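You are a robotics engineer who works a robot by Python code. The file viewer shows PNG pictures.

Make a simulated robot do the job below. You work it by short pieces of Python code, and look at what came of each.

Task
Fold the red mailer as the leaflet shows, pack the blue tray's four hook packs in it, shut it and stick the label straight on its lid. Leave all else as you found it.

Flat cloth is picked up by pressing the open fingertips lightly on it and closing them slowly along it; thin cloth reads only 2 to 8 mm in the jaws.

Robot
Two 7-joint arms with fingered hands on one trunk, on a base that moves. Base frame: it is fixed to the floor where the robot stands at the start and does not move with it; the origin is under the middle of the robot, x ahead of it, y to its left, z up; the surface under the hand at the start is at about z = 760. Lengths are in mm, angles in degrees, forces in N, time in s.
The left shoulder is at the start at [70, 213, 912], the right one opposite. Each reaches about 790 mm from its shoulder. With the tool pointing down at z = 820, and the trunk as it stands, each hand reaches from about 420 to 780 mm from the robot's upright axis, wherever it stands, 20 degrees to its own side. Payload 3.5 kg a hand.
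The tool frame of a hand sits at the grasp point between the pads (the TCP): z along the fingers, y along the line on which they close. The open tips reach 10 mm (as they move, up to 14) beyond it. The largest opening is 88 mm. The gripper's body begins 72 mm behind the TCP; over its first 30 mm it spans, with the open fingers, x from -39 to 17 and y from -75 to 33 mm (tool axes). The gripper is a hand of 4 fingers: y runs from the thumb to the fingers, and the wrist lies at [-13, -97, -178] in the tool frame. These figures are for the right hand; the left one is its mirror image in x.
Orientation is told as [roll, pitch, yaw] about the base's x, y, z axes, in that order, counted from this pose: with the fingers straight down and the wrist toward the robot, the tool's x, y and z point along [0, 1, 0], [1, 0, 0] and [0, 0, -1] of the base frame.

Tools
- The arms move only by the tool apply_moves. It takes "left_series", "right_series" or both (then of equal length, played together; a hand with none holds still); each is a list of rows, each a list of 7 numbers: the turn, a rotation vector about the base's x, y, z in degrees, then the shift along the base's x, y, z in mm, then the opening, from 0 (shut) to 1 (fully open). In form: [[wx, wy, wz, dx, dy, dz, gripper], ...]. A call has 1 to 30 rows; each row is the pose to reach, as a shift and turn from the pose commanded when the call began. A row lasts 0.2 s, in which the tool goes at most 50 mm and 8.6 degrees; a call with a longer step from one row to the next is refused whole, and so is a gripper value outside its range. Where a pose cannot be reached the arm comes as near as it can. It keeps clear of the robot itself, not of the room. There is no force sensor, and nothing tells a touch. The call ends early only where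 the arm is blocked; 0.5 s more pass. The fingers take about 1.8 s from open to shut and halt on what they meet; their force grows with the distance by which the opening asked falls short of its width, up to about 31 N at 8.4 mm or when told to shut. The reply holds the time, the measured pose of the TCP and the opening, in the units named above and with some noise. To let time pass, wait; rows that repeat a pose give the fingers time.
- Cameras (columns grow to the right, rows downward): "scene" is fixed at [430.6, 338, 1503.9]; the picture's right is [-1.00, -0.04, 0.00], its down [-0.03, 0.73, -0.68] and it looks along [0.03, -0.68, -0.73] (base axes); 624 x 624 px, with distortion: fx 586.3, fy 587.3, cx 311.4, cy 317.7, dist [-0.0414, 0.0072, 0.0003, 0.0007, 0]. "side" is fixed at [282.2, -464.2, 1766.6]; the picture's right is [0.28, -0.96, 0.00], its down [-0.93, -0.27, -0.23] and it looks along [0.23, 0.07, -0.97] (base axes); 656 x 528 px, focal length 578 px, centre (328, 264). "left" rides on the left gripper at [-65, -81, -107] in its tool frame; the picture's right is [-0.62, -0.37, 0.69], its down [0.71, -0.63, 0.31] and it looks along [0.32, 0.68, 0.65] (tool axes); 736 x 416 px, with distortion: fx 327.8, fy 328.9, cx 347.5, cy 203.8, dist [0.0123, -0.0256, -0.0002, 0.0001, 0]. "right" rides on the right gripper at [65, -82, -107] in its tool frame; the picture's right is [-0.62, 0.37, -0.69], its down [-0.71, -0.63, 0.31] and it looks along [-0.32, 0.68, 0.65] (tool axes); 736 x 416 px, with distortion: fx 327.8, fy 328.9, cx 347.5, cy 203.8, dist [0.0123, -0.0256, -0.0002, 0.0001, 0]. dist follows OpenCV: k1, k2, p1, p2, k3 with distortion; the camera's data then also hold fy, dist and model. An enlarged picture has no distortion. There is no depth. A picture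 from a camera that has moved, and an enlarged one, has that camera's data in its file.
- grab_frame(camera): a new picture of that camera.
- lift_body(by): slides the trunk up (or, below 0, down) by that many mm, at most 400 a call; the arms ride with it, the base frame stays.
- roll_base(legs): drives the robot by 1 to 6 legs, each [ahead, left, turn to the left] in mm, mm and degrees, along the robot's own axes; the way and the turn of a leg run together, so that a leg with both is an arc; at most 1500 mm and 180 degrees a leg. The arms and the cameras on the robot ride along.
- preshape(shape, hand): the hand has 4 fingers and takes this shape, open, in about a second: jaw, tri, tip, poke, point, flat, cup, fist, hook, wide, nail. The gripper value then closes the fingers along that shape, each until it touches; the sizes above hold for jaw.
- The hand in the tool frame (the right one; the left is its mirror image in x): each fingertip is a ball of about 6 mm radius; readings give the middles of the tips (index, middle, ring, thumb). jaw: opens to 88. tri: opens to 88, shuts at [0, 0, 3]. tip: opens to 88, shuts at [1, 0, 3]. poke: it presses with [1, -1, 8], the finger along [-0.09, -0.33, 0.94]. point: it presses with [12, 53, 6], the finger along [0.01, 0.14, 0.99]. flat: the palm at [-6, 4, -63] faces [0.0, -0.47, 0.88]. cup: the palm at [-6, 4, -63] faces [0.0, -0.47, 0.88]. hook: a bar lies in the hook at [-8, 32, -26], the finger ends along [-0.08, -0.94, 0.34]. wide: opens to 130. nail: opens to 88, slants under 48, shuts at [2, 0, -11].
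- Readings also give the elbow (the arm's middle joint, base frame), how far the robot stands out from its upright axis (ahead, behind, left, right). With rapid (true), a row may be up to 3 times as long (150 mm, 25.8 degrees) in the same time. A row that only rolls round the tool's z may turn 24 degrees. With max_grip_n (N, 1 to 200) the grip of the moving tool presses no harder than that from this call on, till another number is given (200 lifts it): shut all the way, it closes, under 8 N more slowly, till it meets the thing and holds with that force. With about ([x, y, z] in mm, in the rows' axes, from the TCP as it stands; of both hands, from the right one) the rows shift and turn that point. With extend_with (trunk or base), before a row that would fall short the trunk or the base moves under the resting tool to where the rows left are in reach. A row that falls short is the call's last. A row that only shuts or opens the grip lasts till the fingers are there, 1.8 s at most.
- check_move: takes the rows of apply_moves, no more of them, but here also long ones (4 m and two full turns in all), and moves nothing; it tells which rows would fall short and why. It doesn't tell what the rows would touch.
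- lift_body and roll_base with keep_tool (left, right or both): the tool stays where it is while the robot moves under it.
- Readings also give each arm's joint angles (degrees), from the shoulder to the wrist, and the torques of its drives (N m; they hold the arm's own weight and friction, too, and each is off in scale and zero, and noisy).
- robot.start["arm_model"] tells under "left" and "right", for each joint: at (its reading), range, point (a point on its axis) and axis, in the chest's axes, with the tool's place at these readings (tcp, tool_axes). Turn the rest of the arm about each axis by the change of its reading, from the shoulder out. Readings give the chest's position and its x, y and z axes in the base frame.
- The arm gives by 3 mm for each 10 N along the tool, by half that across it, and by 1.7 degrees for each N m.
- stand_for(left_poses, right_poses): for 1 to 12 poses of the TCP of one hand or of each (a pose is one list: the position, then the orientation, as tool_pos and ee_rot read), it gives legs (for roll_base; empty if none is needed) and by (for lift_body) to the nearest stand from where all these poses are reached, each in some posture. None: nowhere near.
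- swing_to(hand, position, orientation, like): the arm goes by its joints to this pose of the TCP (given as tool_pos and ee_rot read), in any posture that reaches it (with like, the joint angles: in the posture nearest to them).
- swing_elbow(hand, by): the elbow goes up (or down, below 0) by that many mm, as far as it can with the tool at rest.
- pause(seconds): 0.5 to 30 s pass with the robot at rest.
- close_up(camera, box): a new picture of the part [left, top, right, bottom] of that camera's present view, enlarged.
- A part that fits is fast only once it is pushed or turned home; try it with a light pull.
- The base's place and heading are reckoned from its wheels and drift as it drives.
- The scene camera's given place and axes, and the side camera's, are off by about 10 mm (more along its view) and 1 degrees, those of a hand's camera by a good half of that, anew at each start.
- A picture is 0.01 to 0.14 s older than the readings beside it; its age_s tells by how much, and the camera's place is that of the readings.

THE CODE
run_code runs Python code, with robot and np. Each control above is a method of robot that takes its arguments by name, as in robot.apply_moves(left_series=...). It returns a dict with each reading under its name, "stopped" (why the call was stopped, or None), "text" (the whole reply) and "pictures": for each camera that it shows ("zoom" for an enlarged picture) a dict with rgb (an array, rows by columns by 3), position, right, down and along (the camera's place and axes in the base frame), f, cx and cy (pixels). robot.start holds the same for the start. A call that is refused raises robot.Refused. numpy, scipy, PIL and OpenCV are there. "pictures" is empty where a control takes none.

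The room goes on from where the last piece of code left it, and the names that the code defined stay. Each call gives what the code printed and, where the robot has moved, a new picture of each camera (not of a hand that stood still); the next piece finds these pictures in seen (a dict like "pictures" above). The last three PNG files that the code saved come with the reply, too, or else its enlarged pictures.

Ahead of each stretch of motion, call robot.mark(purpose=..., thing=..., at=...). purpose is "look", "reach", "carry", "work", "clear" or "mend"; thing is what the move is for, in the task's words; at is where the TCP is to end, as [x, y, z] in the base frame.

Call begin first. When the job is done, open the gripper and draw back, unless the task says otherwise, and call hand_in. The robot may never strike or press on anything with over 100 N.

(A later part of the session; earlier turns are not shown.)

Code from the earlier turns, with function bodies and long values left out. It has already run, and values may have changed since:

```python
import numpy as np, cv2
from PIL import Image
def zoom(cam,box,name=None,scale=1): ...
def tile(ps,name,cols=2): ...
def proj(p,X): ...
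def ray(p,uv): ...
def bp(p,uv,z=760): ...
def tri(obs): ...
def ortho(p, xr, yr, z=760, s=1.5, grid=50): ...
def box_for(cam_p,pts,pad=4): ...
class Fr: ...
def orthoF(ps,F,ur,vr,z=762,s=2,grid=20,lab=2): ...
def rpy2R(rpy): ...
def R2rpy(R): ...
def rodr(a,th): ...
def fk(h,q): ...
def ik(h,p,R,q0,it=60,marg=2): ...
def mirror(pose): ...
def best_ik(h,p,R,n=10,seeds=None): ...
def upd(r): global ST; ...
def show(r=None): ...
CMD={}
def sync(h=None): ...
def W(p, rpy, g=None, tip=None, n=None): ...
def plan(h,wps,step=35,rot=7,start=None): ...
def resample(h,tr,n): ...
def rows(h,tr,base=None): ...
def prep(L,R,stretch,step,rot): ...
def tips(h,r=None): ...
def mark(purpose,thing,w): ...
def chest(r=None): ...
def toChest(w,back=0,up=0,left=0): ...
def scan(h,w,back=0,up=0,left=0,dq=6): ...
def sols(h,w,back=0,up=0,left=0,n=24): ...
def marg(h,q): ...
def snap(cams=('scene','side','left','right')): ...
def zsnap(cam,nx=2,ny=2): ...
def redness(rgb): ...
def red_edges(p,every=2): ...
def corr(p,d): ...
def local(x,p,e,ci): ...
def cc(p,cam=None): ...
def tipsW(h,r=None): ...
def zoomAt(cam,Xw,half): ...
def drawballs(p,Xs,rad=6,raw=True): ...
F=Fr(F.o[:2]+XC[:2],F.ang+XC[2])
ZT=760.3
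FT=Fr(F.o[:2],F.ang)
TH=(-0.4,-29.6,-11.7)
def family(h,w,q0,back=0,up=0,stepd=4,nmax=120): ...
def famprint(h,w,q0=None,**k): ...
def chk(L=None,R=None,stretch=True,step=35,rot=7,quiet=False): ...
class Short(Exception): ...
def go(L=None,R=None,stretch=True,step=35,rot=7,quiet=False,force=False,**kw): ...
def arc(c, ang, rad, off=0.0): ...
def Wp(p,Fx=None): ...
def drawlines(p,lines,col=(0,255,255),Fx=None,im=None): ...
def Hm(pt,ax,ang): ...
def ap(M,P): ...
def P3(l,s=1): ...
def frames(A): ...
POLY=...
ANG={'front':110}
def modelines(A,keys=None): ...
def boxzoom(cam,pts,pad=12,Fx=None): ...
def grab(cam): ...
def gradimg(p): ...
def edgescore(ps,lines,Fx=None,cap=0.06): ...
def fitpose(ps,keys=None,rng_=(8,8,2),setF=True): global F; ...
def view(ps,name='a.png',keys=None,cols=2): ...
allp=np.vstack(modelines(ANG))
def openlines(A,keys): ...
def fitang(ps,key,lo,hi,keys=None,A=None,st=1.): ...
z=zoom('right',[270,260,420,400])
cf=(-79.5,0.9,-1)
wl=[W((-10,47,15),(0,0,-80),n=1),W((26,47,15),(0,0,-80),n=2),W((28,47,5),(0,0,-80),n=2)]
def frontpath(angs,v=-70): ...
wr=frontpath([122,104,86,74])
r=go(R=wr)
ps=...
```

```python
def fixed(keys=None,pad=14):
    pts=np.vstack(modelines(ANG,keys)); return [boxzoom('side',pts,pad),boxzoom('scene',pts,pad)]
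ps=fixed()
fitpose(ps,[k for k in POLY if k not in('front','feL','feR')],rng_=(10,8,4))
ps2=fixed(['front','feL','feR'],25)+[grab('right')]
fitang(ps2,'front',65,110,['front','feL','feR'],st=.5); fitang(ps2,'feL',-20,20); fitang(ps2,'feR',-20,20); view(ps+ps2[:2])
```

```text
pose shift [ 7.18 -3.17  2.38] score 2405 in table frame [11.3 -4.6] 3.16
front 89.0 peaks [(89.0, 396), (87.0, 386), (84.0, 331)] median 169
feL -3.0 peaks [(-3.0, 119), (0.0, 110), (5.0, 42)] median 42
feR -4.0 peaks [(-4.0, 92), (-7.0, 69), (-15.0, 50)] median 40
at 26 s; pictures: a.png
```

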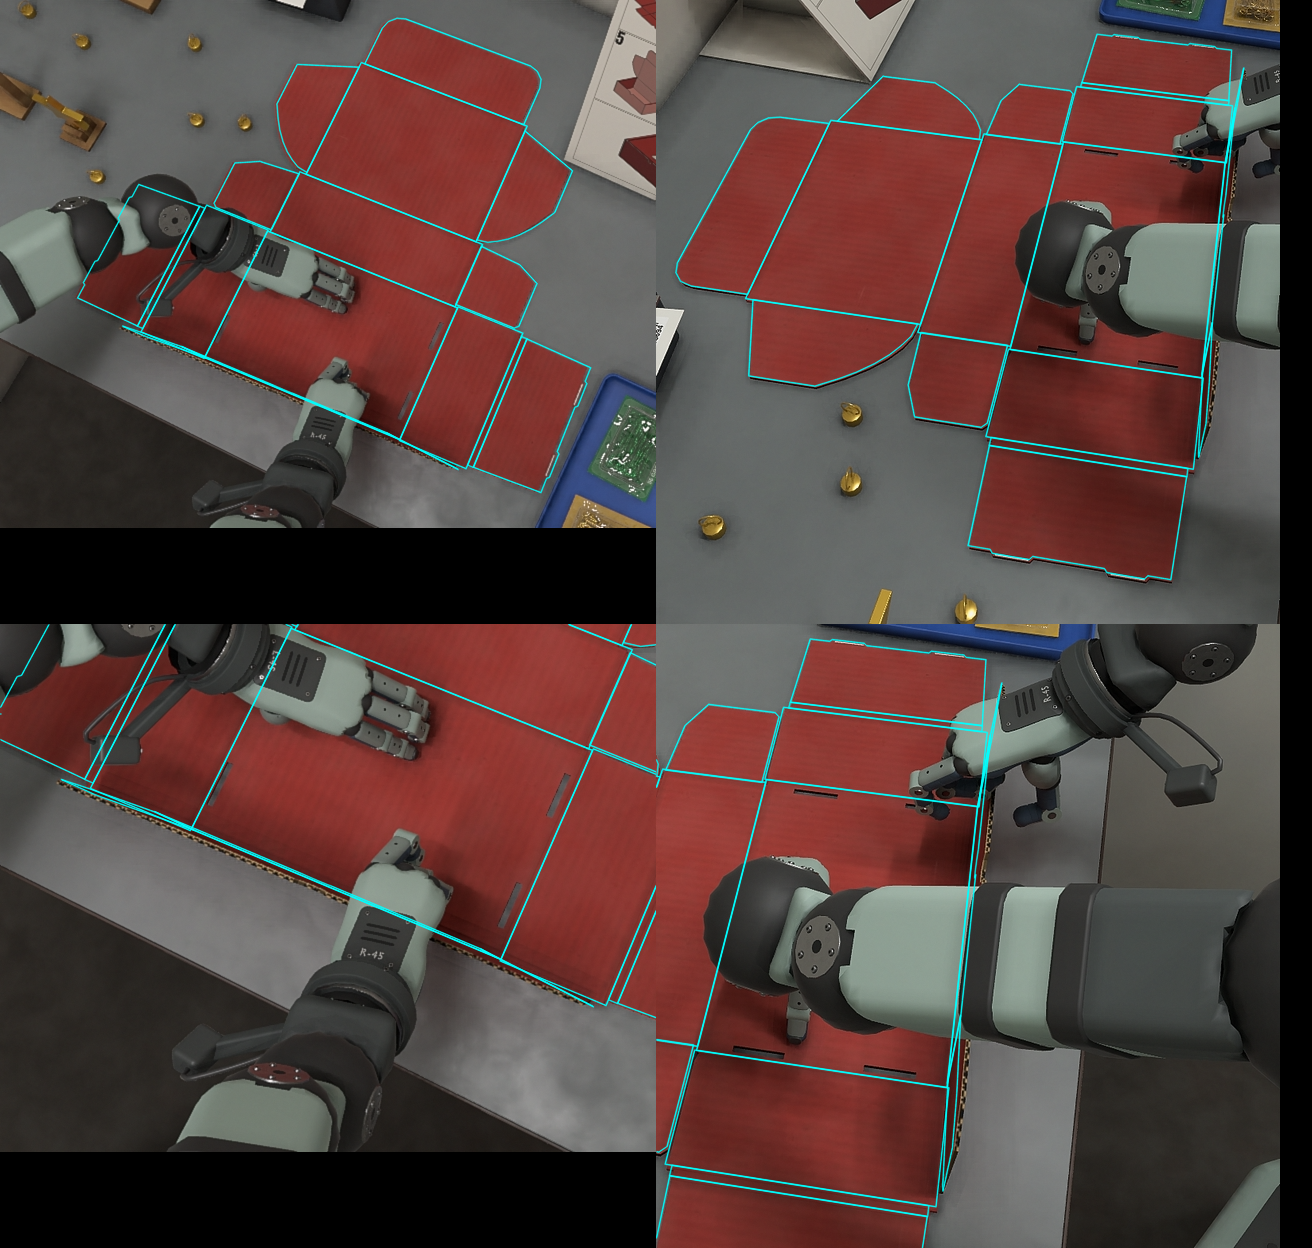

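```python
def yel(p):
    if 'yl' not in p:
        f=p['rgb'].astype(np.float32); y=(f[...,1]-f[...,2])/(f.sum(2)/3+25)
        p['yl']=cv2.GaussianBlur(np.clip(y,0,0.35),(0,0),1.3)
    return p['yl']
def flutescore(ps,lines):
    A=np.vstack([np.linspace(a,b,int(np.linalg.norm(b-a)/1.5)+2)[:-1] for L in lines for a,b in zip(L[:-1],L[1:])]); X=Wp(A); tot=0
    for p in ps:
        y=yel(p); q=p.get('cc') or cc(p); p['cc']=q; uv=proj(q,X); H,Wd=y.shape
        ok=((X-q['position'])@q['along']>20)&(uv[:,0]>1)&(uv[:,0]<Wd-2)&(uv[:,1]>1)&(uv[:,1]<H-2)
        if ok.any(): m=uv[ok].astype(np.float32)[None]; tot+=cv2.remap(y,m[...,0],m[...,1],cv2.INTER_LINEAR).sum()
    return tot
def fitfl(ps,key,lo,hi,keys=None,st=.5):
    g=np.arange(lo,hi+.01,st); sc=np.array([flutescore(ps,openlines({**ANG,key:a},keys or [key])) for a in g]); ANG[key]=float(g[sc.argmax()])
    pk=[i for i in range(1,len(g)-1) if sc[i]>=sc[i-1] and sc[i]>=sc[i+1]]; pk=sorted(pk,key=lambda i:-sc[i])[:3]
    print(key,ANG[key],'flute peaks',[(float(g[i]),int(sc[i])) for i in pk],'median',int(np.median(sc)))
fitfl(ps2,'front',65,110)
def here(h):
    p,R,g=CMD[h]; return F.l(p)-[0,0,ZT],R2rpy(F.R.T@R)
def rel(h,d=(0,0,0),g=None,n=None):
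    p,R,_=CMD[h]; return dict(p=p+F.R@np.array(d,float),R=R,g=g,n=n,tip=None)
print(here('left'),tips('left').round(1),tips('right').round(1))
def frontpath(angs,v=-62):
    out=[]
    for a in angs:
        u,z=arc(cf,a,66,7.5)
        out.append(W((u+1,v,z+2),(0,np.interp(a,[60,90,140],[-8,-4,10]),4),tip=TH,n=1))
    return out
wr=frontpath([86,100,114,128,141,142])
mark('work','red mailer front wall',wr[-1]); r=go(L=[rel('left',(0,0,-3),n=1)],R=wr,stretch=False); print(tips('right').round(1),r['left_joint torques'],r['left_fingertips'])
ps=fixed(); fitpose(ps,[k for k in POLY if k not in('front','feL','feR')],rng_=(8,6,3))
ps2=fixed(['front','feL','feR'],40)+[grab('right')]; fitfl(ps2,'front',115,150); view(ps+ps2[:2])
```

```text
front 85.0 flute peaks [(85.0, 74), (91.5, 38), (90.5, 38)] median 36
(array([22.89081905, 49.25849661,  5.        ]), array([  0.       ,   0.       , -82.3810261])) [[25.8 -1.9 10. ]
 [39.9 -0.4  9.1]
 [54.2  1.5 12.6]
 [17.5 98.1  9.5]] [[ -56.5  -51.    68.7]
 [ -88.5  -61.8   93.9]
 [ -90.2  -78.   100.4]
 [-111.5  -59.7   62.9]]
left F [23.3 49.  10.8] [  0.5  -1.4 -82.3] w 80.7 jaw q [93.1, 4.7, 27.8, 45.2, -13.6, -41.9, -74.0]
right F [ -5.8 -56.2  34.4] [-0.1 10.4  3.9] w 46.8 nail q [115.3, -8.2, 16.3, 78.1, 13.4, -10.0, -1.1]
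t 28.2 stopped None
err {'left': ([0.4, -0.2, 8.8], 1.5), 'right': ([-1.7, 3.5, 1.6], 0.4)}
[[ 24.1 -54.7  40.2]
 [ -0.4 -61.6  73.9]
 [ -1.7 -77.4  81.3]
 [-34.4 -56.4  50.4]] [10.58, -0.23, -0.58, -0.39, 0.69, -0.63, -0.02] [[-5.3, 49.3, 2.1], [9.5, 49.6, 3.3], [23.3, 49.9, -0.3], [-0.3, -49.7, 1.5]]
pose shift [4.01 0.05 1.29] score 2245 in table frame [15.3 -4.3] 4.45
front 141.5 flute peaks [(141.5, 47), (149.0, 37), (134.5, 35)] median 34
at 32 s; pictures: scene, right, left, side, a.png
```

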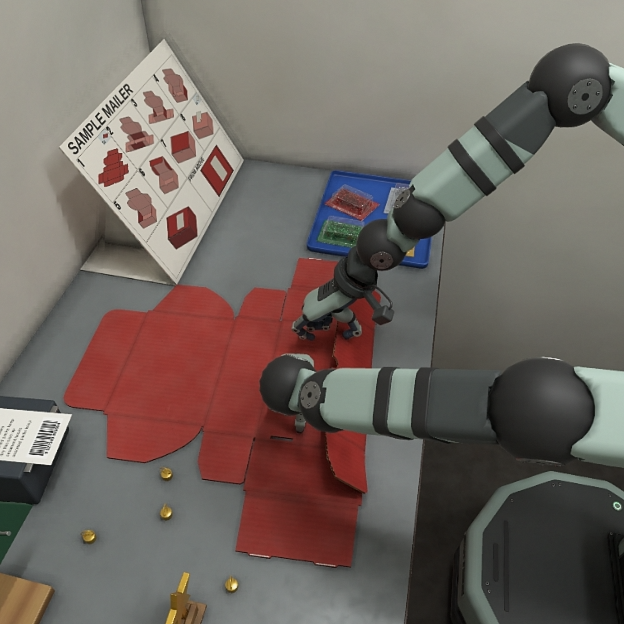

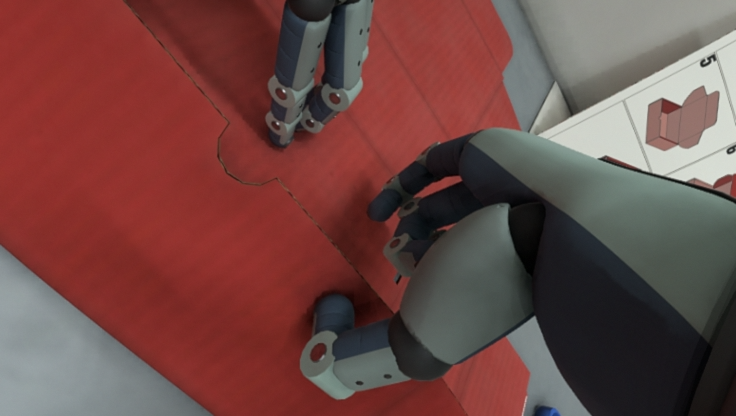

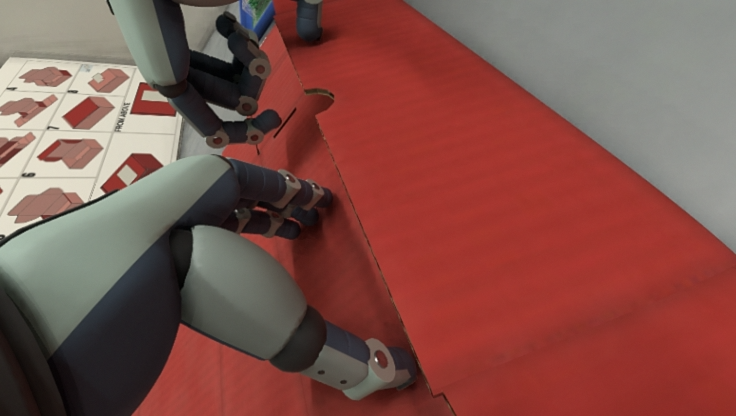

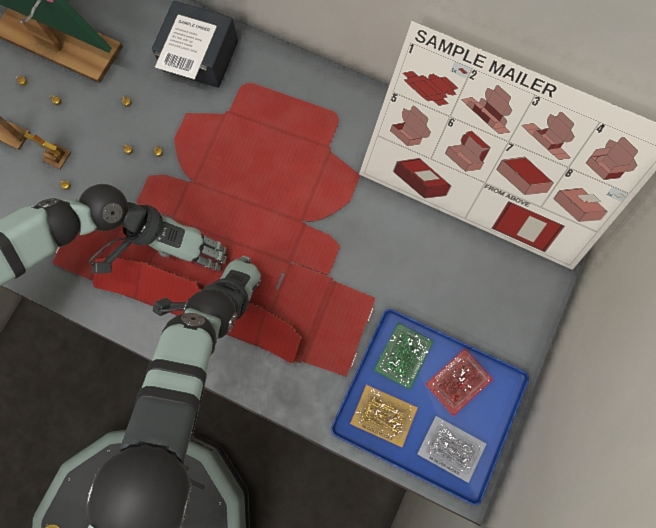

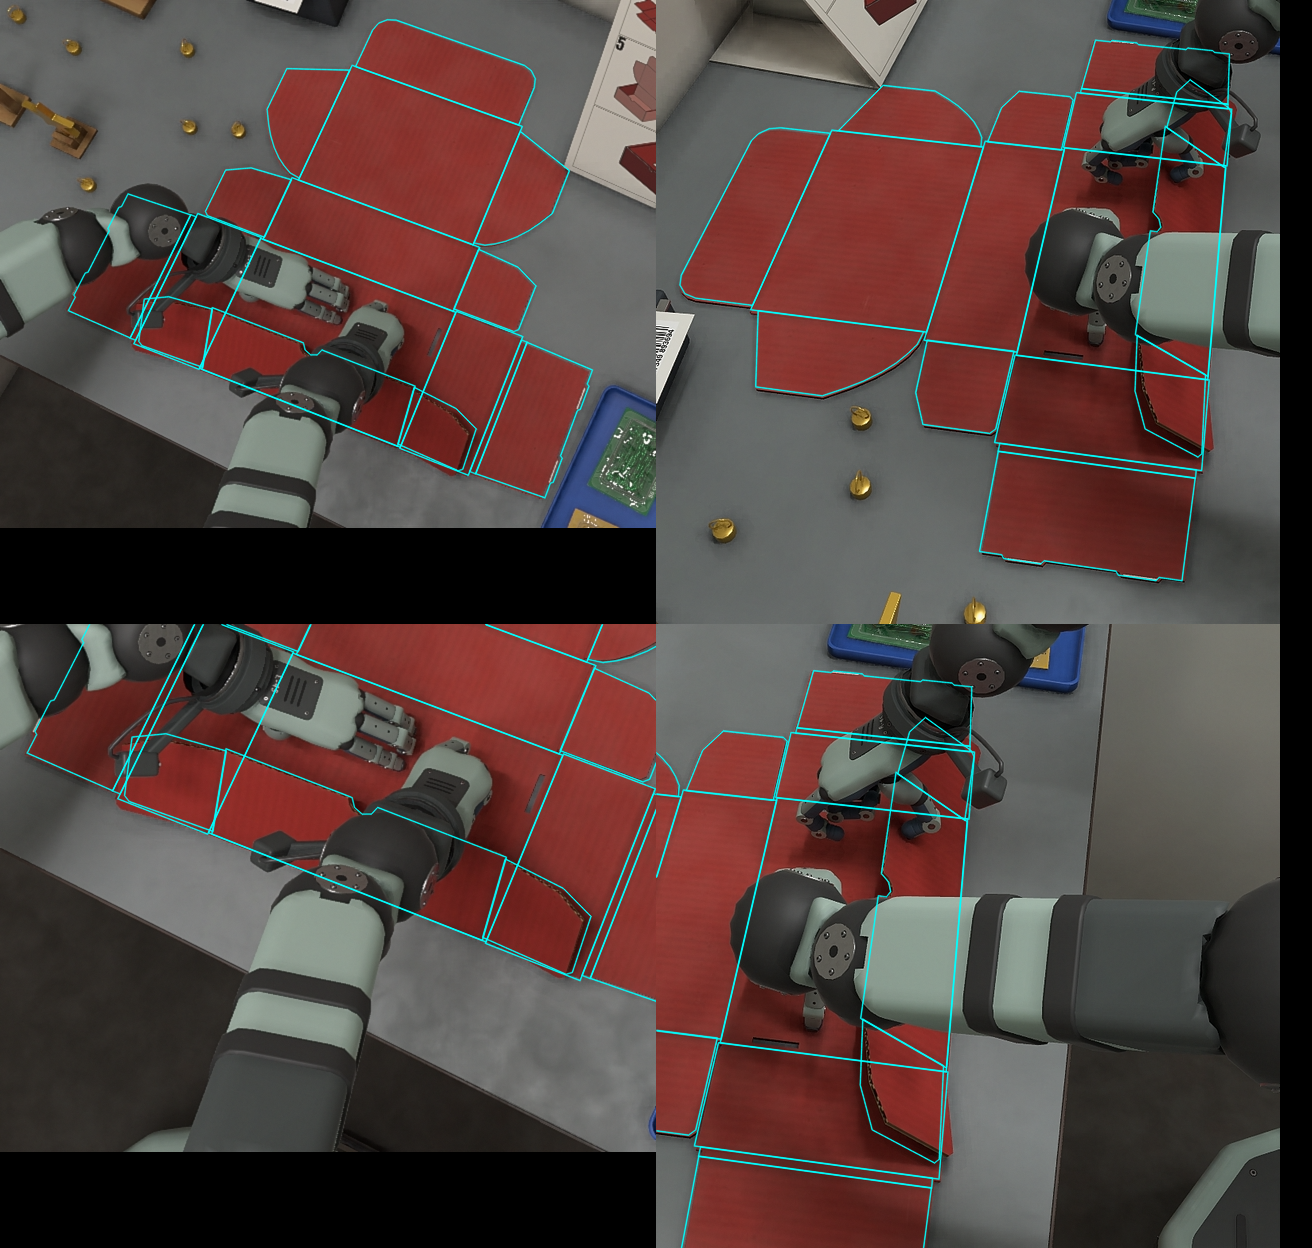

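```python
def wallR(th,gam,tau,s=-1):
    # hand at the back wall's end: fingers on the outer face, thumb inside; s=-1 right side
    t=np.radians(th); er=np.array([np.cos(t),0,np.sin(t)]); n=np.array([np.sin(t),0,-np.cos(t)]); ev=np.array([0,-s,0.])
    z=np.cos(np.radians(gam))*ev-np.sin(np.radians(gam))*er; y=n
    z,y=np.cos(np.radians(tau))*z+np.sin(np.radians(tau))*y,np.cos(np.radians(tau))*y-np.sin(np.radians(tau))*z
    return np.array([np.cross(y,z),y,z]).T
def backW(th,thh,gam,tau,g,r=58,v=-124,n=1,dz=0):
    t=np.radians(th); p=np.array([79.5+r*np.cos(t)+7*np.sin(t),v,0.9+r*np.sin(t)-7*np.cos(t)+dz])
    return W(p,wallR(thh,gam,tau),g,tip=(-9,6+44*g,3),n=n)
Fnow=F
F=Fr(FT.w([-120.5,3,0])[:2],FT.ang)
path=[(15,0,0,20,.6),(30,20,5,12,.5),(45,42,12,4,.35),(60,60,20,0,.2),(75,75,27,0,0),(90,90,32,0,0),(105,105,35,0,0),(120,115,35,0,0),(138,122,35,0,0)]
for a in path[::2]:
    w=backW(*a); print(a,np.round(F.l(w['p']+w['R']@np.array([-13,-97,-178]))-[0,0,ZT]))
    ss=sols('right',w); ss=sorted(ss,key=lambda q:-marg('right',q))
    for q in ss[:2]+ss[-1:]: print('    ',np.round(q),int(marg('right',q)))
w=W((-56,0,8),(0,0,-85)); print([ (np.round(q),int(marg('left',q))) for q in sols('left',w)[:3]])
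F=Fnow
```

```text
(15, 0, 0, 20, 0.6) [ 133. -250.  193.]
     [ 96.  19.  36.  52.   9. -53.  70.] 42
     [ 96.  19.  35.  52.   8. -53.  71.] 42
     [ 89.  11.  -1.  33. -56. -49. 125.] 27
(45, 42, 12, 4, 0.35) [  62. -293.  155.]
     [ 95.  37.  37.  74. -15. -29.  36.] 59
     [ 97.  34.  30.  73. -22. -28.  41.] 57
     [ 58. -13. -94.  53.  82. 107. -91.] 2
(75, 75, 27, 0, 0) [  22. -287.  158.]
     [100.  40.  32.  86. -23. -13.   1.] 57
     [104.  33.  17.  85. -35.  -9.  10.] 48
     [100.   4. -27.  75. -74.  16.  37.] 9
(105, 105, 35, 0, 0) [ -54. -275.  129.]
     [ 95.  47.  30. 101. -40.   7. -38.] 42
     [101.  34.  10.  99. -56.  14. -29.] 27
     [100.  11. -16.  94. -81.  30. -17.] 3
(138, 122, 35, 0, 0) [-100. -275.   76.]
     [ 79.  48.  34. 100. -61.   6. -62.] 22
     [ 82.  44.  27.  99. -66.   8. -59.] 17
     [ 87.  32.   9.  96. -82.  18. -53.] 2
[(array([117.,  -3.,  15., 106., -24.,  -2., -74.]), 20), (array([111.,  11.,  31., 107.,  -4.,  -4., -83.]), 33), (array([104.,  20.,  44., 107.,  11.,  -3., -91.]), 37)]
at 32 s; pictures: none, as the robot has not moved
```

```python
wr=frontpath([124,106,90],v=-60)+[W((-96,-62,85),(0,-4,6),tip=TH,n=1),W((-92,-70,112),(0,0,12),tip=TH,n=1)]
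mark('clear','red mailer front wall',wr[-1])
wl=[rel('left',n=3),rel('left',(0,0,24),n=2)]
r=go(L=wl,R=wr,stretch=False)
robot.preshape(shape='tip',hand='left'); r=upd(robot.preshape(shape='jaw',hand='right')); CMD['right'][2]=1.0
print(r['left_fingertips'],r['right_fingertips'])
ANG.update(front=92,feL=0,feR=0)
ps=fixed(); fitpose(ps,[k for k in POLY if k not in('front','feL','feR')],rng_=(6,6,2))
ps2=fixed(['front','feL','feR'],30)+[grab('right')]; fitfl(ps2,'front',70,110); fitfl(ps2,'feL',-25,25); fitfl(ps2,'feR',-25,25); view(ps+ps2[:2])
```

```text
left F [18.1 49.7 27. ] [  0.    0.  -83.7] w 85.5 jaw q [97.1, 5.0, 26.9, 49.3, -12.8, -41.9, -72.8]
right F [-61.4 -61.8  98.4] [ 0.2 -0.2 12.3] w 42.9 nail q [133.4, -2.6, 16.9, 106.6, 6.3, 9.8, -7.8]
t 34.5 stopped None
err {'left': ([-1.9, 0.9, 1.0], 0.0), 'right': ([1.7, 1.7, -1.9], 0.4)}
[[-0.4, 47.6, 1.8], [8.0, -2.6, -39.4], [21.6, -5.5, -45.5], [-0.3, -49.7, 1.5]] [[5.0, 46.7, 2.7], [-8.8, 43.5, 3.9], [-24.1, 44.7, 1.3], [1.2, -48.7, 1.1]]
pose shift [ 0.56 -0.71  0.42] score 2377 in table frame [15.9 -4.9] 4.87
front 109.0 flute peaks [(109.0, 72), (100.0, 36), (95.5, 35)] median 30
feL -0.5 flute peaks [(-0.5, 27), (22.0, 16), (15.0, 15)] median 15
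feR -1.5 flute peaks [(-1.5, 23)] median 17
at 41 s; pictures: scene, right, left, side, a.png
```

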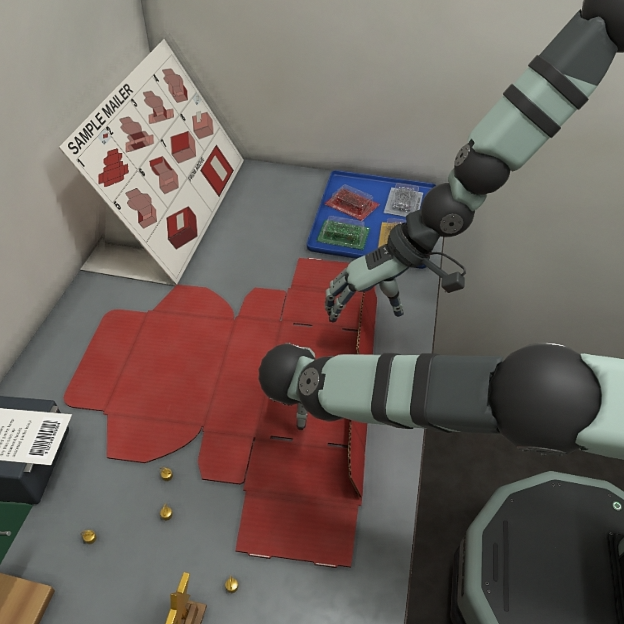

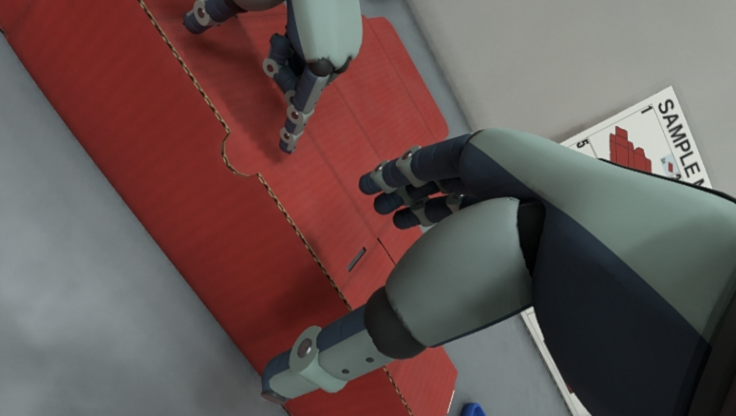

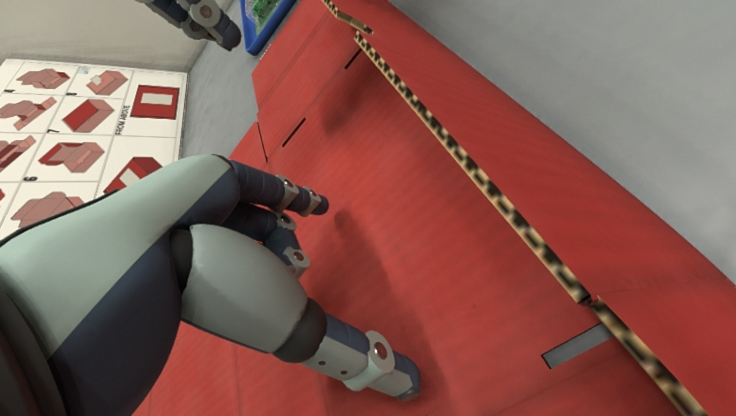

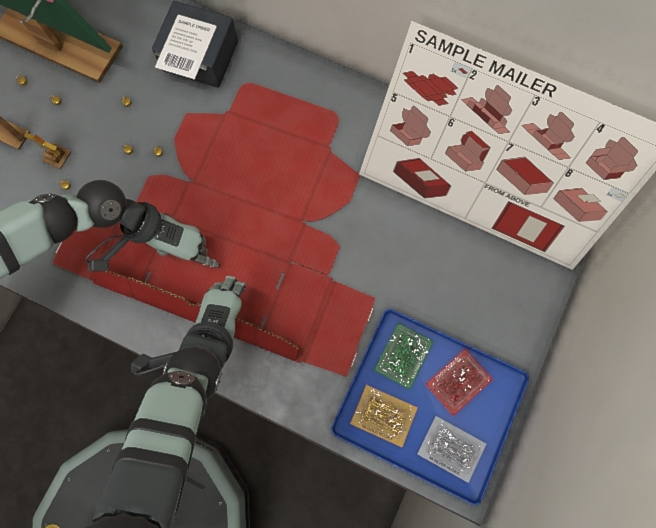

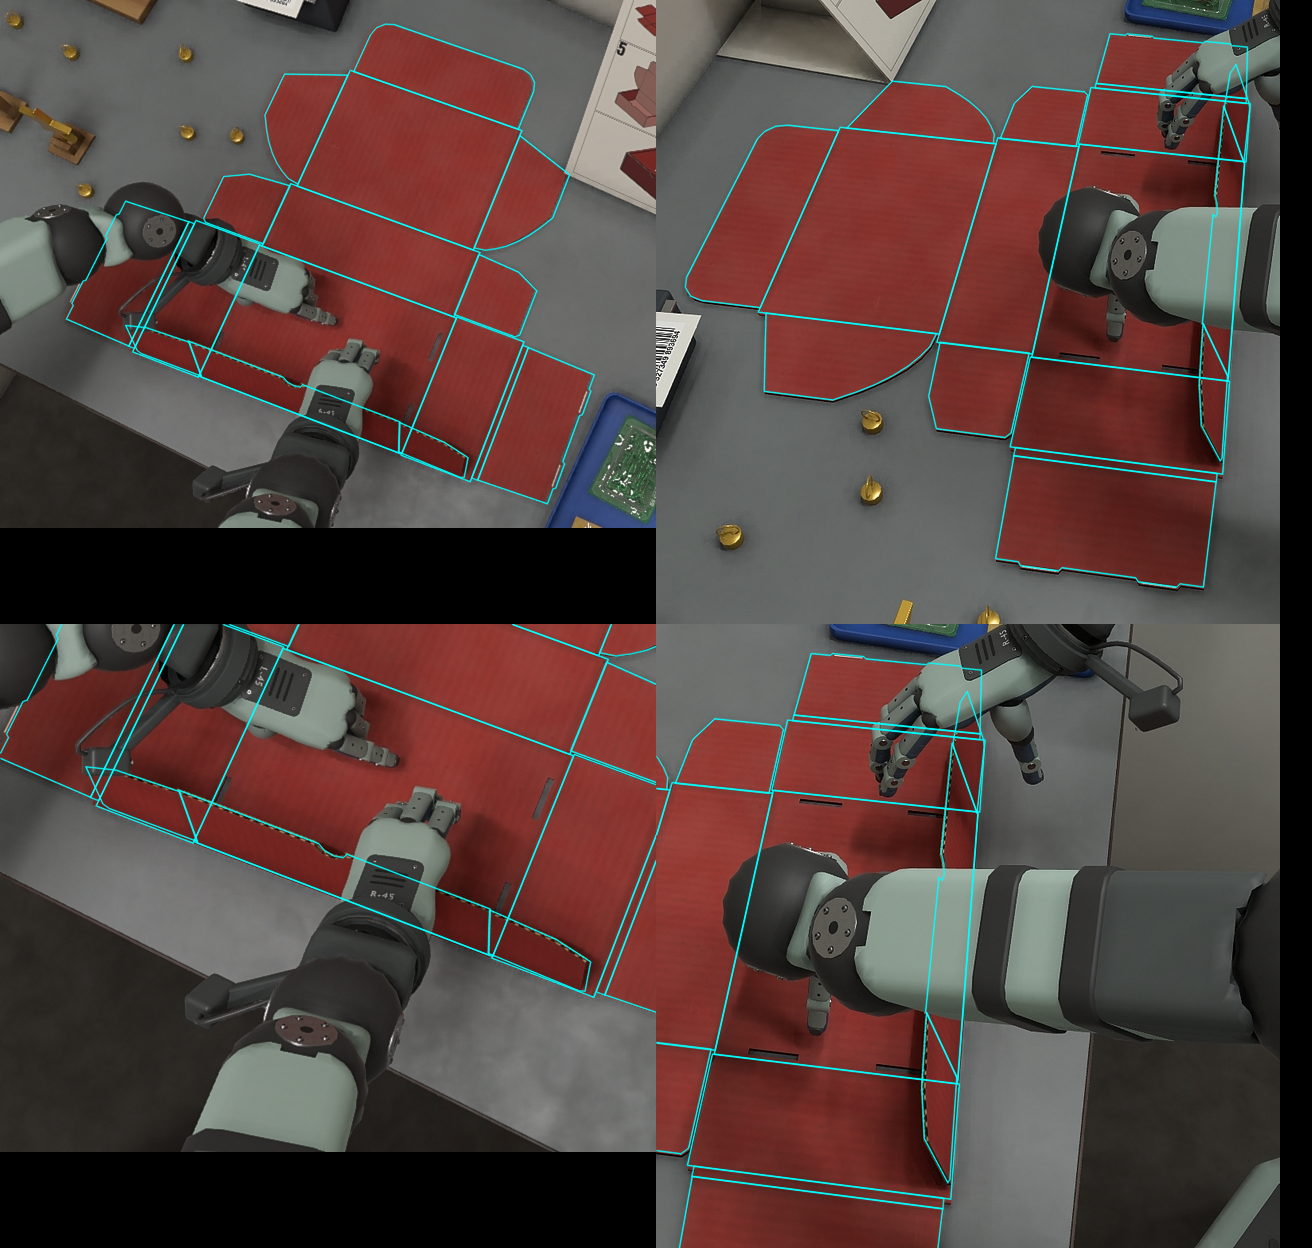

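```python
FG=(-9,47,3)
wl=[W((-5,45,14),(0,0,-85),n=2),W((-5,45,4),(0,0,-85),n=2)]
wr=[W((-30,-70,80),(0,0,3),tip=FG,n=2),W((-40,-70,59),(0,0,0),tip=FG,n=2)]
mark('mend','red mailer front wall',wr[-1]); go(L=wl,R=wr,quiet=True)
wr=[W((-105,-70,59),(0,0,0),tip=FG,n=5),rel('right',n=1)]; wr[1]=dict(wr[0],n=2)
mark('mend','red mailer front wall',wr[-1]); r=go(R=wr); print(tips('right').round(1),tips('left').round(1),r['left_joint torques'])
ph=fixed(['front','feL','feR','base'],30)
wr=[W((-50,-70,62),(0,0,0),tip=FG,n=4)]
r=go(R=wr)
fitfl(ph,'front',45,75)
ps=fixed(); fitpose(ps,[k for k in POLY if k not in('front','feL','feR')],rng_=(6,6,2))
ps2=fixed(['front','feL','feR'],30)+[grab('right')]; fitfl(ps2,'front',70,110); view(ps+ps2[:2])
```

```text
left F [-5.9 46.4  8.9] [ -0.2   0.  -84.7] w 76.6 tip q [98.5, 5.3, 25.2, 57.4, -13.6, -35.8, -73.8]
right F [-148.1  -58.8   60.6] [ 0.1 -0.  -0. ] w 80.1 jaw q [133.3, -9.1, 22.4, 124.0, 20.4, 26.4, 16.9]
t 44.6 stopped None
err {'right': ([3.9, 2.2, -1.4], 0.1)}
[[-104.5  -53.7   57.7]
 [ -99.   -67.9   56.9]
 [ -97.5  -81.8   60.3]
 [-199.3  -59.3   59.6]] [[ -0.7  -2.8   7.7]
 [  2.   49.7  48.3]
 [ 15.3  53.9  54.3]
 [-10.6  96.8   7.9]] [14.76, 0.01, 0.88, -2.04, -0.13, 0.47, -0.1]
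left F [-5.8 46.4  9.6] [ -0.1  -0.1 -84.7] w 74.2 tip q [98.6, 5.3, 25.2, 57.4, -13.6, -35.8, -73.8]
right F [-95.7 -58.6  63.5] [ 0.1  0.1 -0. ] w 87.4 jaw q [130.3, -7.7, 20.1, 112.1, 17.4, 18.1, 10.4]
t 46.6 stopped None
err {'right': ([1.3, 2.4, -1.5], 0.1)}
front 58.5 flute peaks [(58.5, 44), (73.5, 29), (48.0, 22)] median 27
pose shift [ 0.4 -0.5  0.1] score 2362 in table frame [16.3 -5.4] 4.97
front 74.5 flute peaks [(74.5, 73), (82.0, 38), (91.5, 37)] median 37
at 51 s; pictures: scene, right, left, side, a.png
```

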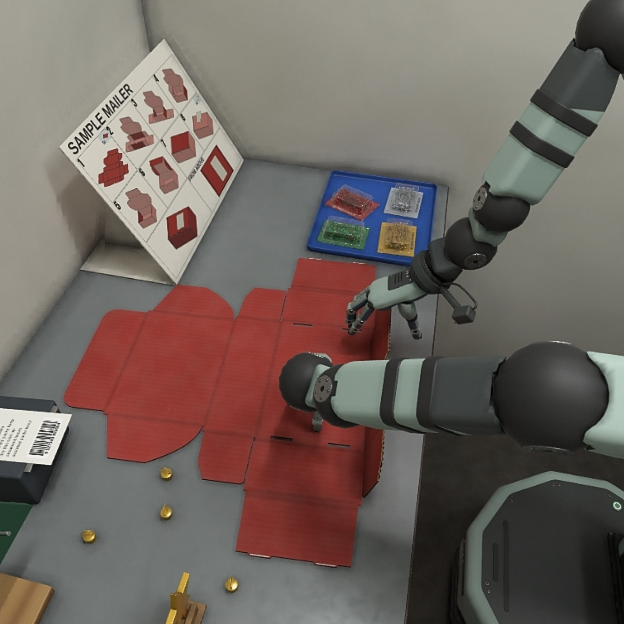

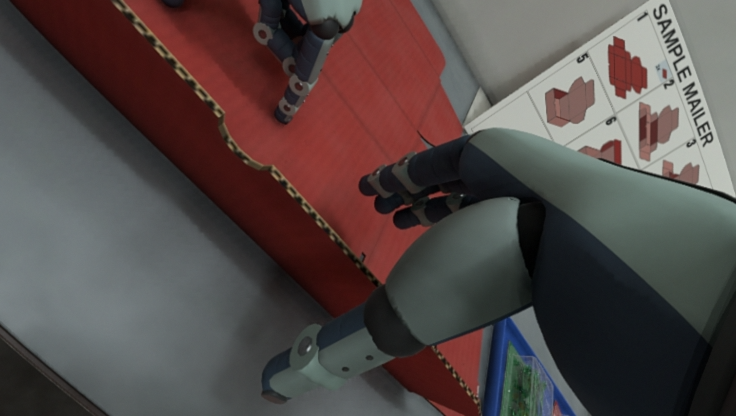

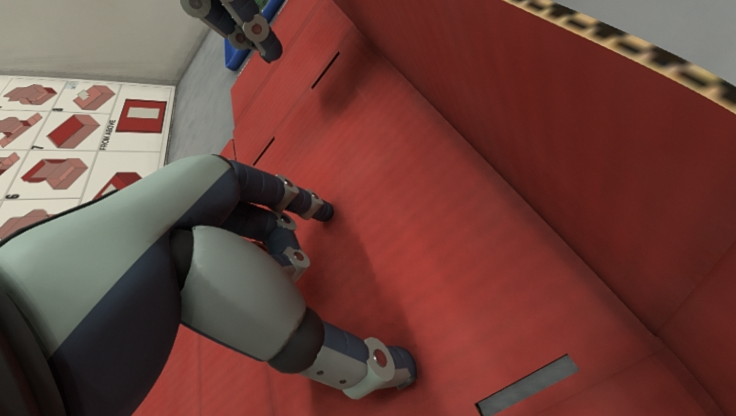

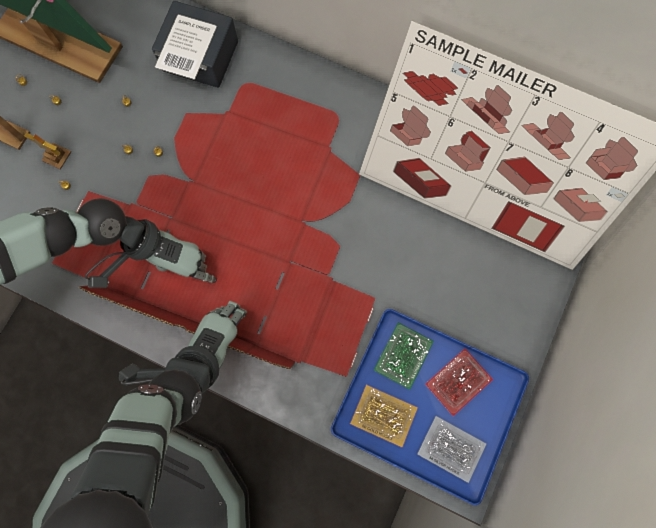

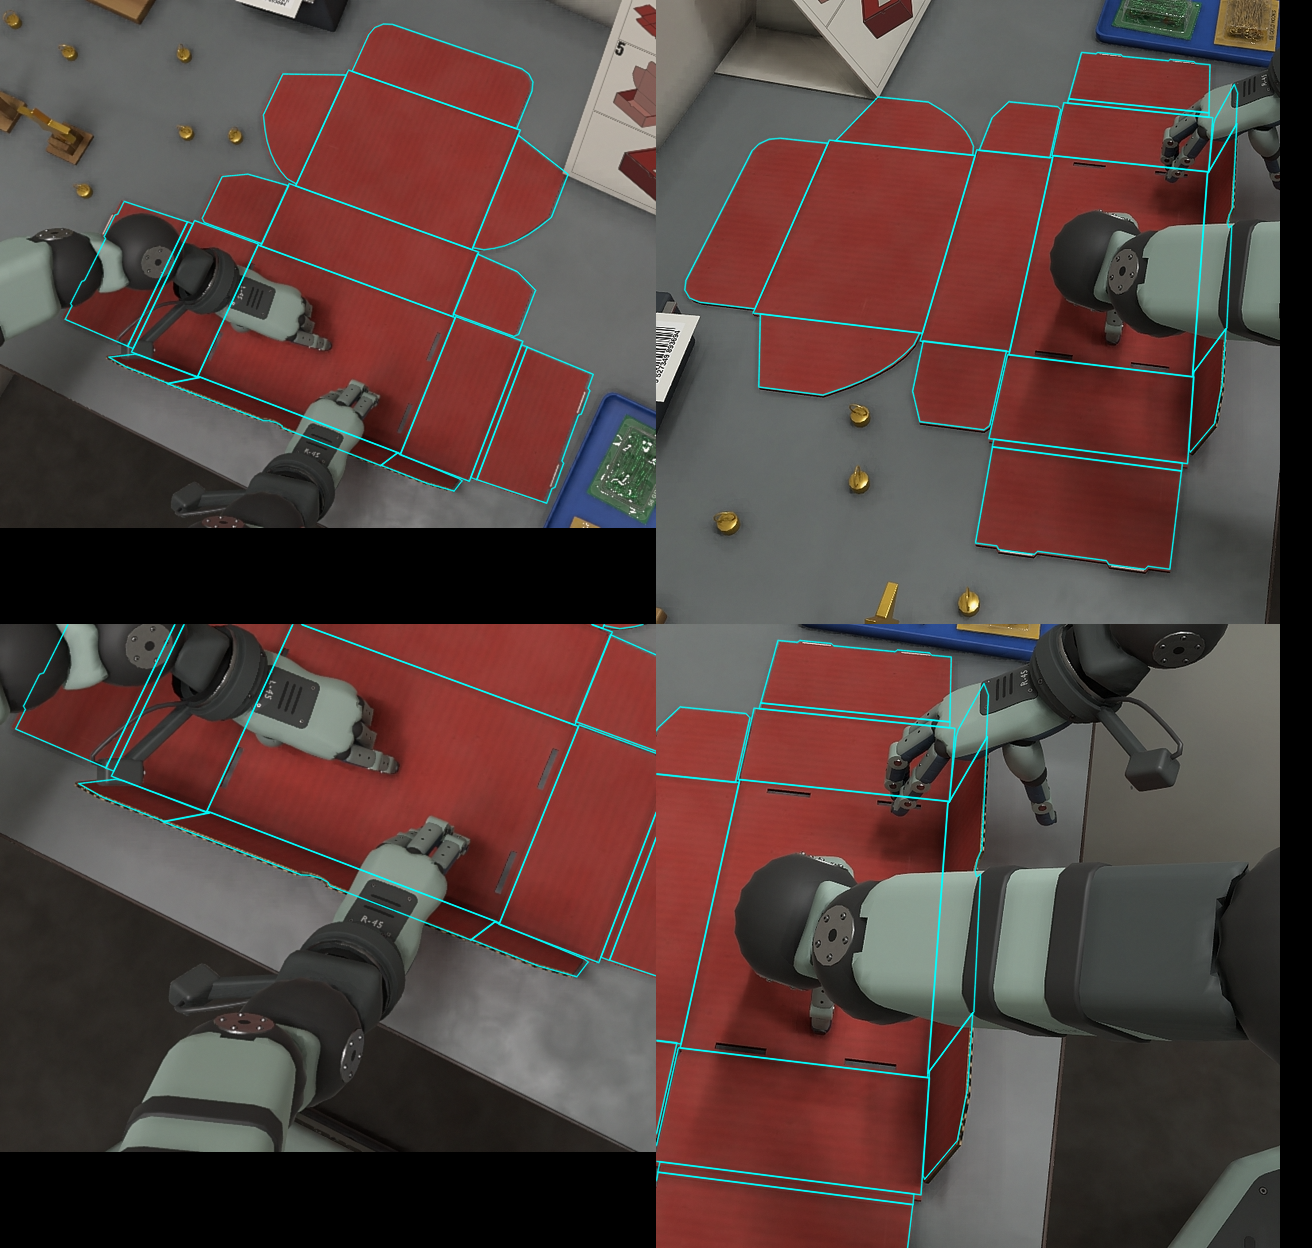

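```python
pa=fixed(['front','feL','feR'],30)+[grab('right')]; fitfl(pa,'front',66,82,st=.25)
TJ=(0.6,-50,1)
def frontpath(angs,v=-66):
    out=[]
    for a in angs:
        u,z=arc(cf,a,62,7.5)
        out.append(W((u+1,v,z+2),(0,np.interp(a,[70,116],[-8,-5]),0),tip=TJ,n=1))
    return out
wr=frontpath([66,78,91,103,114]); wr[0]['n']=2
mark('mend','red mailer front wall',wr[-1]); r=go(R=wr); print(tips('right').round(1))
ph=fixed(['front','feL','feR'],45); r=upd(robot.pause(seconds=3.5)); print(r['t'])
wr=frontpath([97,80,68]); mark('clear','red mailer front wall',wr[-1]); r=go(R=wr)
p1=fixed(['front','feL','feR'],35)+[grab('right')]
fitfl(ph,'front',100,125); fitfl(p1,'front',72,105)
r=robot.grab_frame(camera='side'); print(r.get('t'))
p2=fixed(['front','feL','feR'],35)+[grab('right')]; fitfl(p2,'front',72,105); view(p2[:2])
```

```text
front 74.75 flute peaks [(74.75, 74), (81.25, 38), (80.75, 38)] median 37
left F [-4.8 45.5  9.9] [  0.2  -0.7 -85.1] w 70.8 tip q [98.4, 5.6, 25.4, 57.3, -14.1, -35.8, -74.0]
right F [-10.  -63.9  64.9] [ 0.1 -5.2 -0. ] w 82.6 jaw q [123.0, -7.9, 16.3, 94.2, 14.3, 13.5, 4.7]
t 55.9 stopped None
err {'right': ([0.4, 2.7, -3.2], 0.1)}
[[ 38.9 -59.1  67.3]
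 [ 39.8 -72.4  66.1]
 [ 40.4 -87.   69.1]
 [-62.9 -63.5  59.9]]
60.5
left F [-4.8 45.6  9.9] [  0.1  -0.7 -85.1] w 71.2 tip q [98.4, 5.6, 25.5, 57.3, -14.1, -35.8, -73.9]
right F [-58.4 -65.   64.9] [ 0.4 -8.  -0.1] w 82.5 jaw q [127.0, -8.0, 17.7, 108.4, 16.6, 26.2, 9.4]
t 62.0 stopped None
err {'right': ([0.9, 1.6, -0.6], 0.4)}
front 116.0 flute peaks [(116.0, 47), (103.0, 28), (105.5, 28)] median 30
front 89.0 flute peaks [(89.0, 94)] median 40
None
front 89.0 flute peaks [(89.0, 93)] median 40
at 65 s; pictures: scene, right, side, a.png
```

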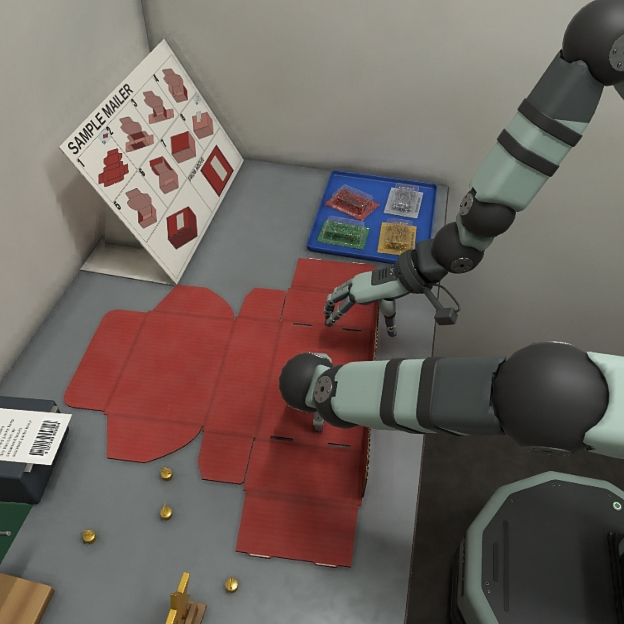

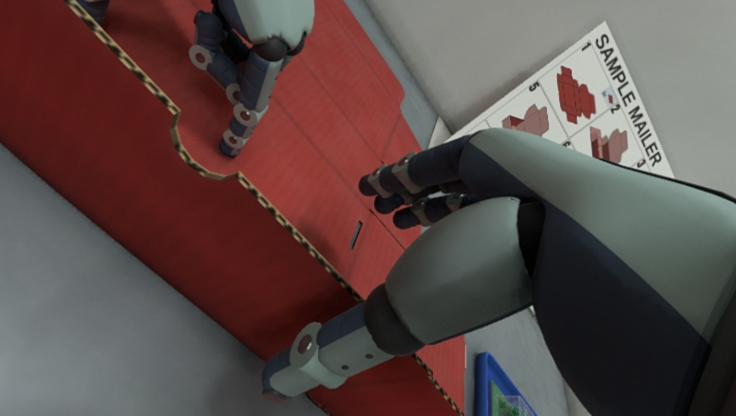

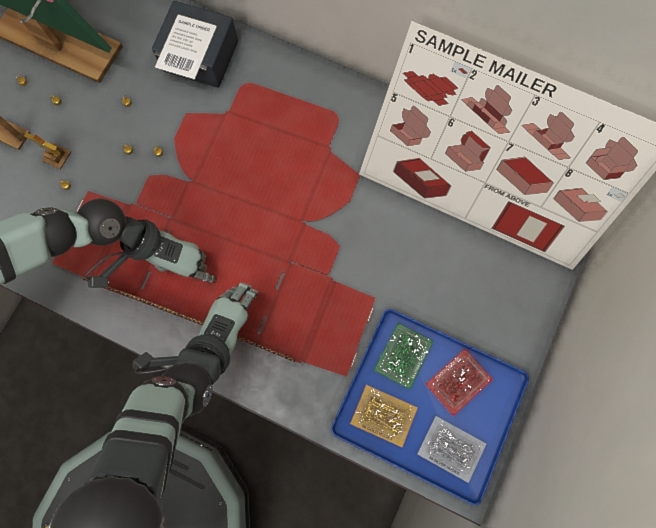

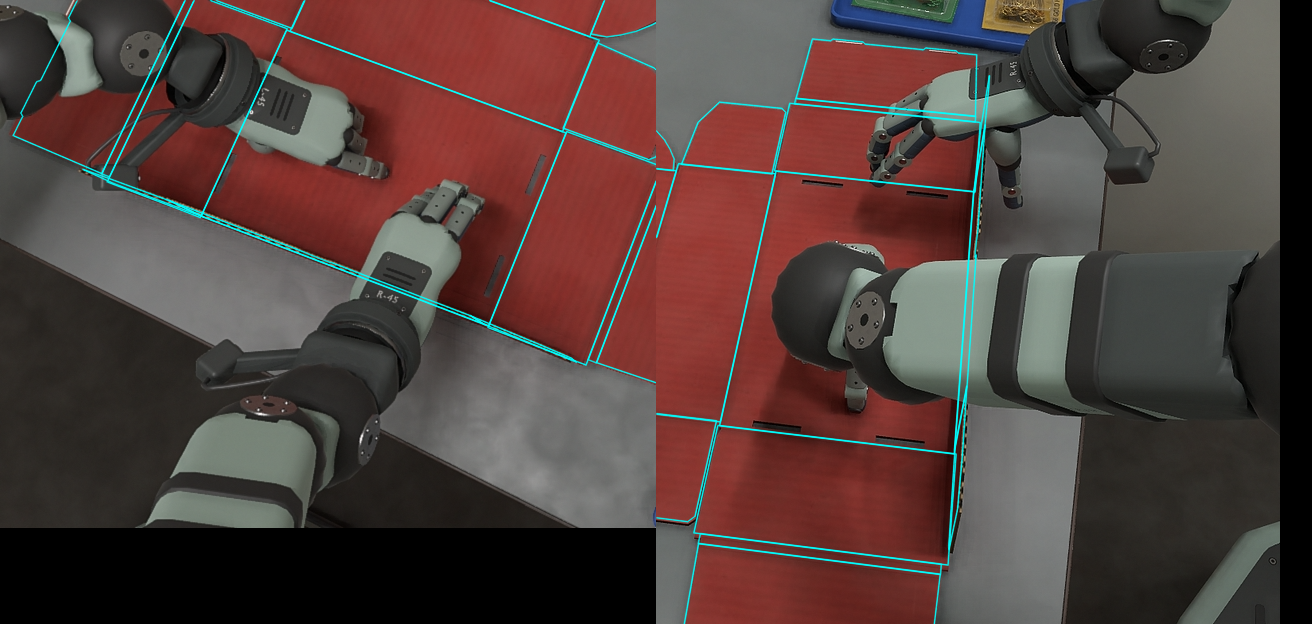

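```python
ANG['front']=88
TL_=(-0.5,-49.6,1.2)
wl=[rel('left',(0,0,14),n=1),W((-55,45,18),(0,0,-50),tip=TL_,n=4),W((-55,45,3),(0,0,-50),tip=TL_,n=2)]
wr=[rel('right',(0,0,48),n=2),W((-20,-150,125),wallR(55,50,0),0.9,n=5)]
FD=Fr(FT.w([-120.5,3,0])[:2],FT.ang)
Fnow=F; F=FD
wl2=[W((-55,45,3),(0,0,-50),tip=TL_,n=9)]
wr2=[W((138,-215,45),wallR(0,12,5),0.9,tip=(-9,46,3),n=9)]
F=Fnow
print(chk(L=wl+wl2,R=wr+wr2))
mark('reach','red mailer base panel',wl[-1]); r=go(L=wl,R=wr); print(tips('left').round(1),r['left_joint torques'])
```

```text
18 rows: right hand would fall short: row 17, 18 (row 17: the arm is stretched; short by 10.0 mm and 7.0 degrees; the last pose is in reach with the trunk moved by -100.0 mm; with extend_with the robot looks for a place from which the rows are in reach)
False
left F [-22.1   7.9   7. ] [  0.   -0.2 -49.7] w 82.1 tip q [106.0, 3.0, 32.6, 79.1, 6.3, -0.8, -47.6]
right F [ -20.2 -149.1  124.1] [40.3 35.2  0.2] w 78.2 jaw q [112.1, 22.5, 23.1, 61.0, -4.7, -53.5, 11.2]
t 69.6 stopped None
err {'left': ([0.6, 0.6, 2.8], 0.3), 'right': ([-0.2, 0.9, -0.9], 0.3)}
[[  9.6 -29.9   5.3]
 [-17.8  15.1  46.4]
 [ -9.3  26.2  52.5]
 [-56.2  48.    5.4]] [12.62, -0.28, 1.44, -1.21, 0.01, -0.16, 0.0]
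at 70 s; pictures: scene, right, left, side
```

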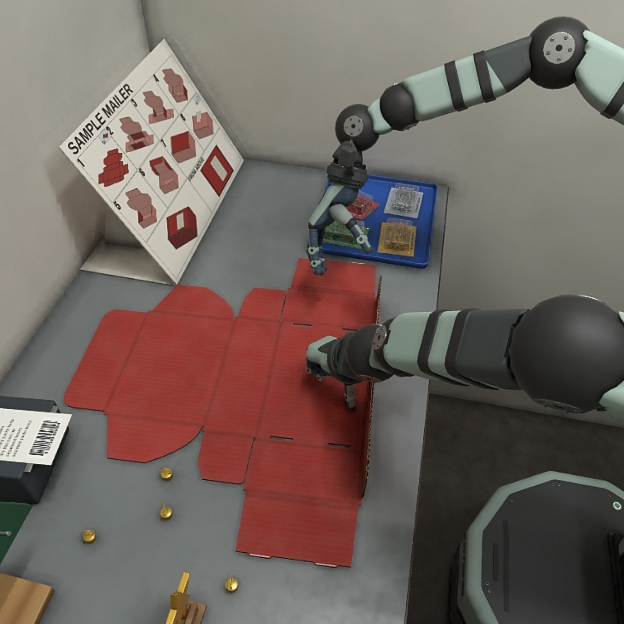

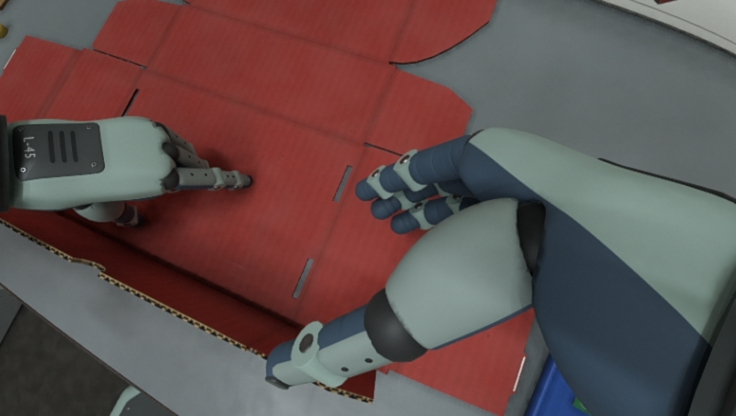

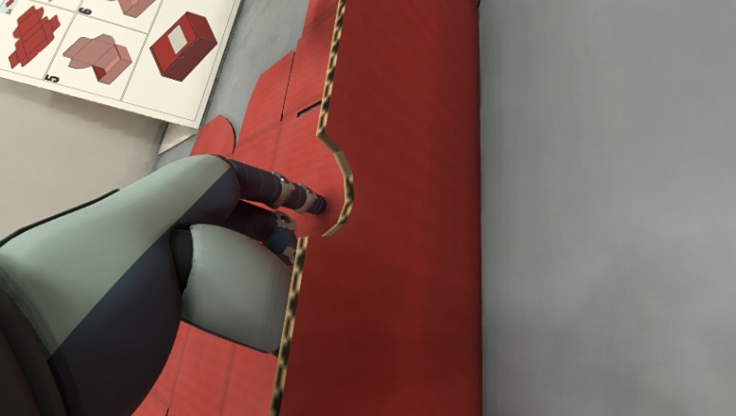

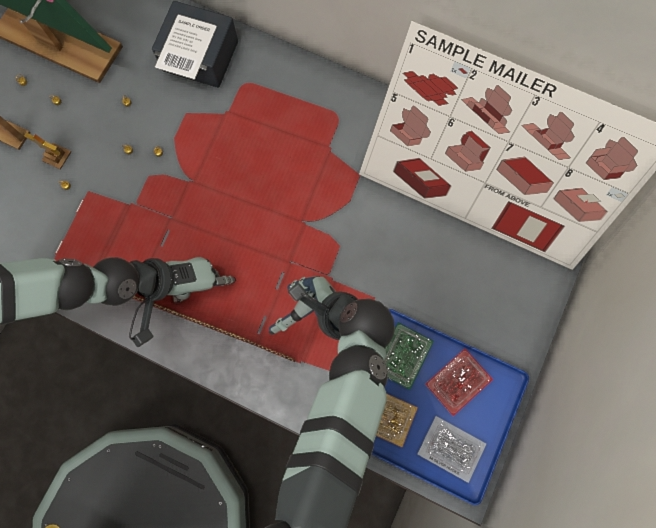

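```python
TLw=tipsW('left')
Z=[zoomAt('right',TLw[0],35),zoomAt('right',TLw[3],35),zoomAt('scene',TLw[3],52),zoomAt('left',TLw[0],35)]
tile([drawballs(p,TLw[[0,3]],raw=False) for p in Z],'a.png')
Fnow=F; F=FD
for gam,tau in [(0,5),(-8,5),(0,10),(5,10)]:
    print(gam,tau); chk(R=[W((138,-215,45),wallR(0,gam,tau),0.9,tip=(-9,46,3),n=9),W((138,-205,13),wallR(0,gam,tau),0.9,tip=(-9,46,3),n=2),W((138,-130,13),wallR(0,gam,tau),0.9,tip=(-9,46,3),n=3)])
chk(L=wl2)
F=Fnow
```

```text
0 5
15 rows: every row is in reach
-8 5
15 rows: every row is in reach
0 10
14 rows: every row is in reach
5 10
14 rows: every row is in reach
9 rows: every row is in reach
at 70 s; pictures: scene, side, a.png
```

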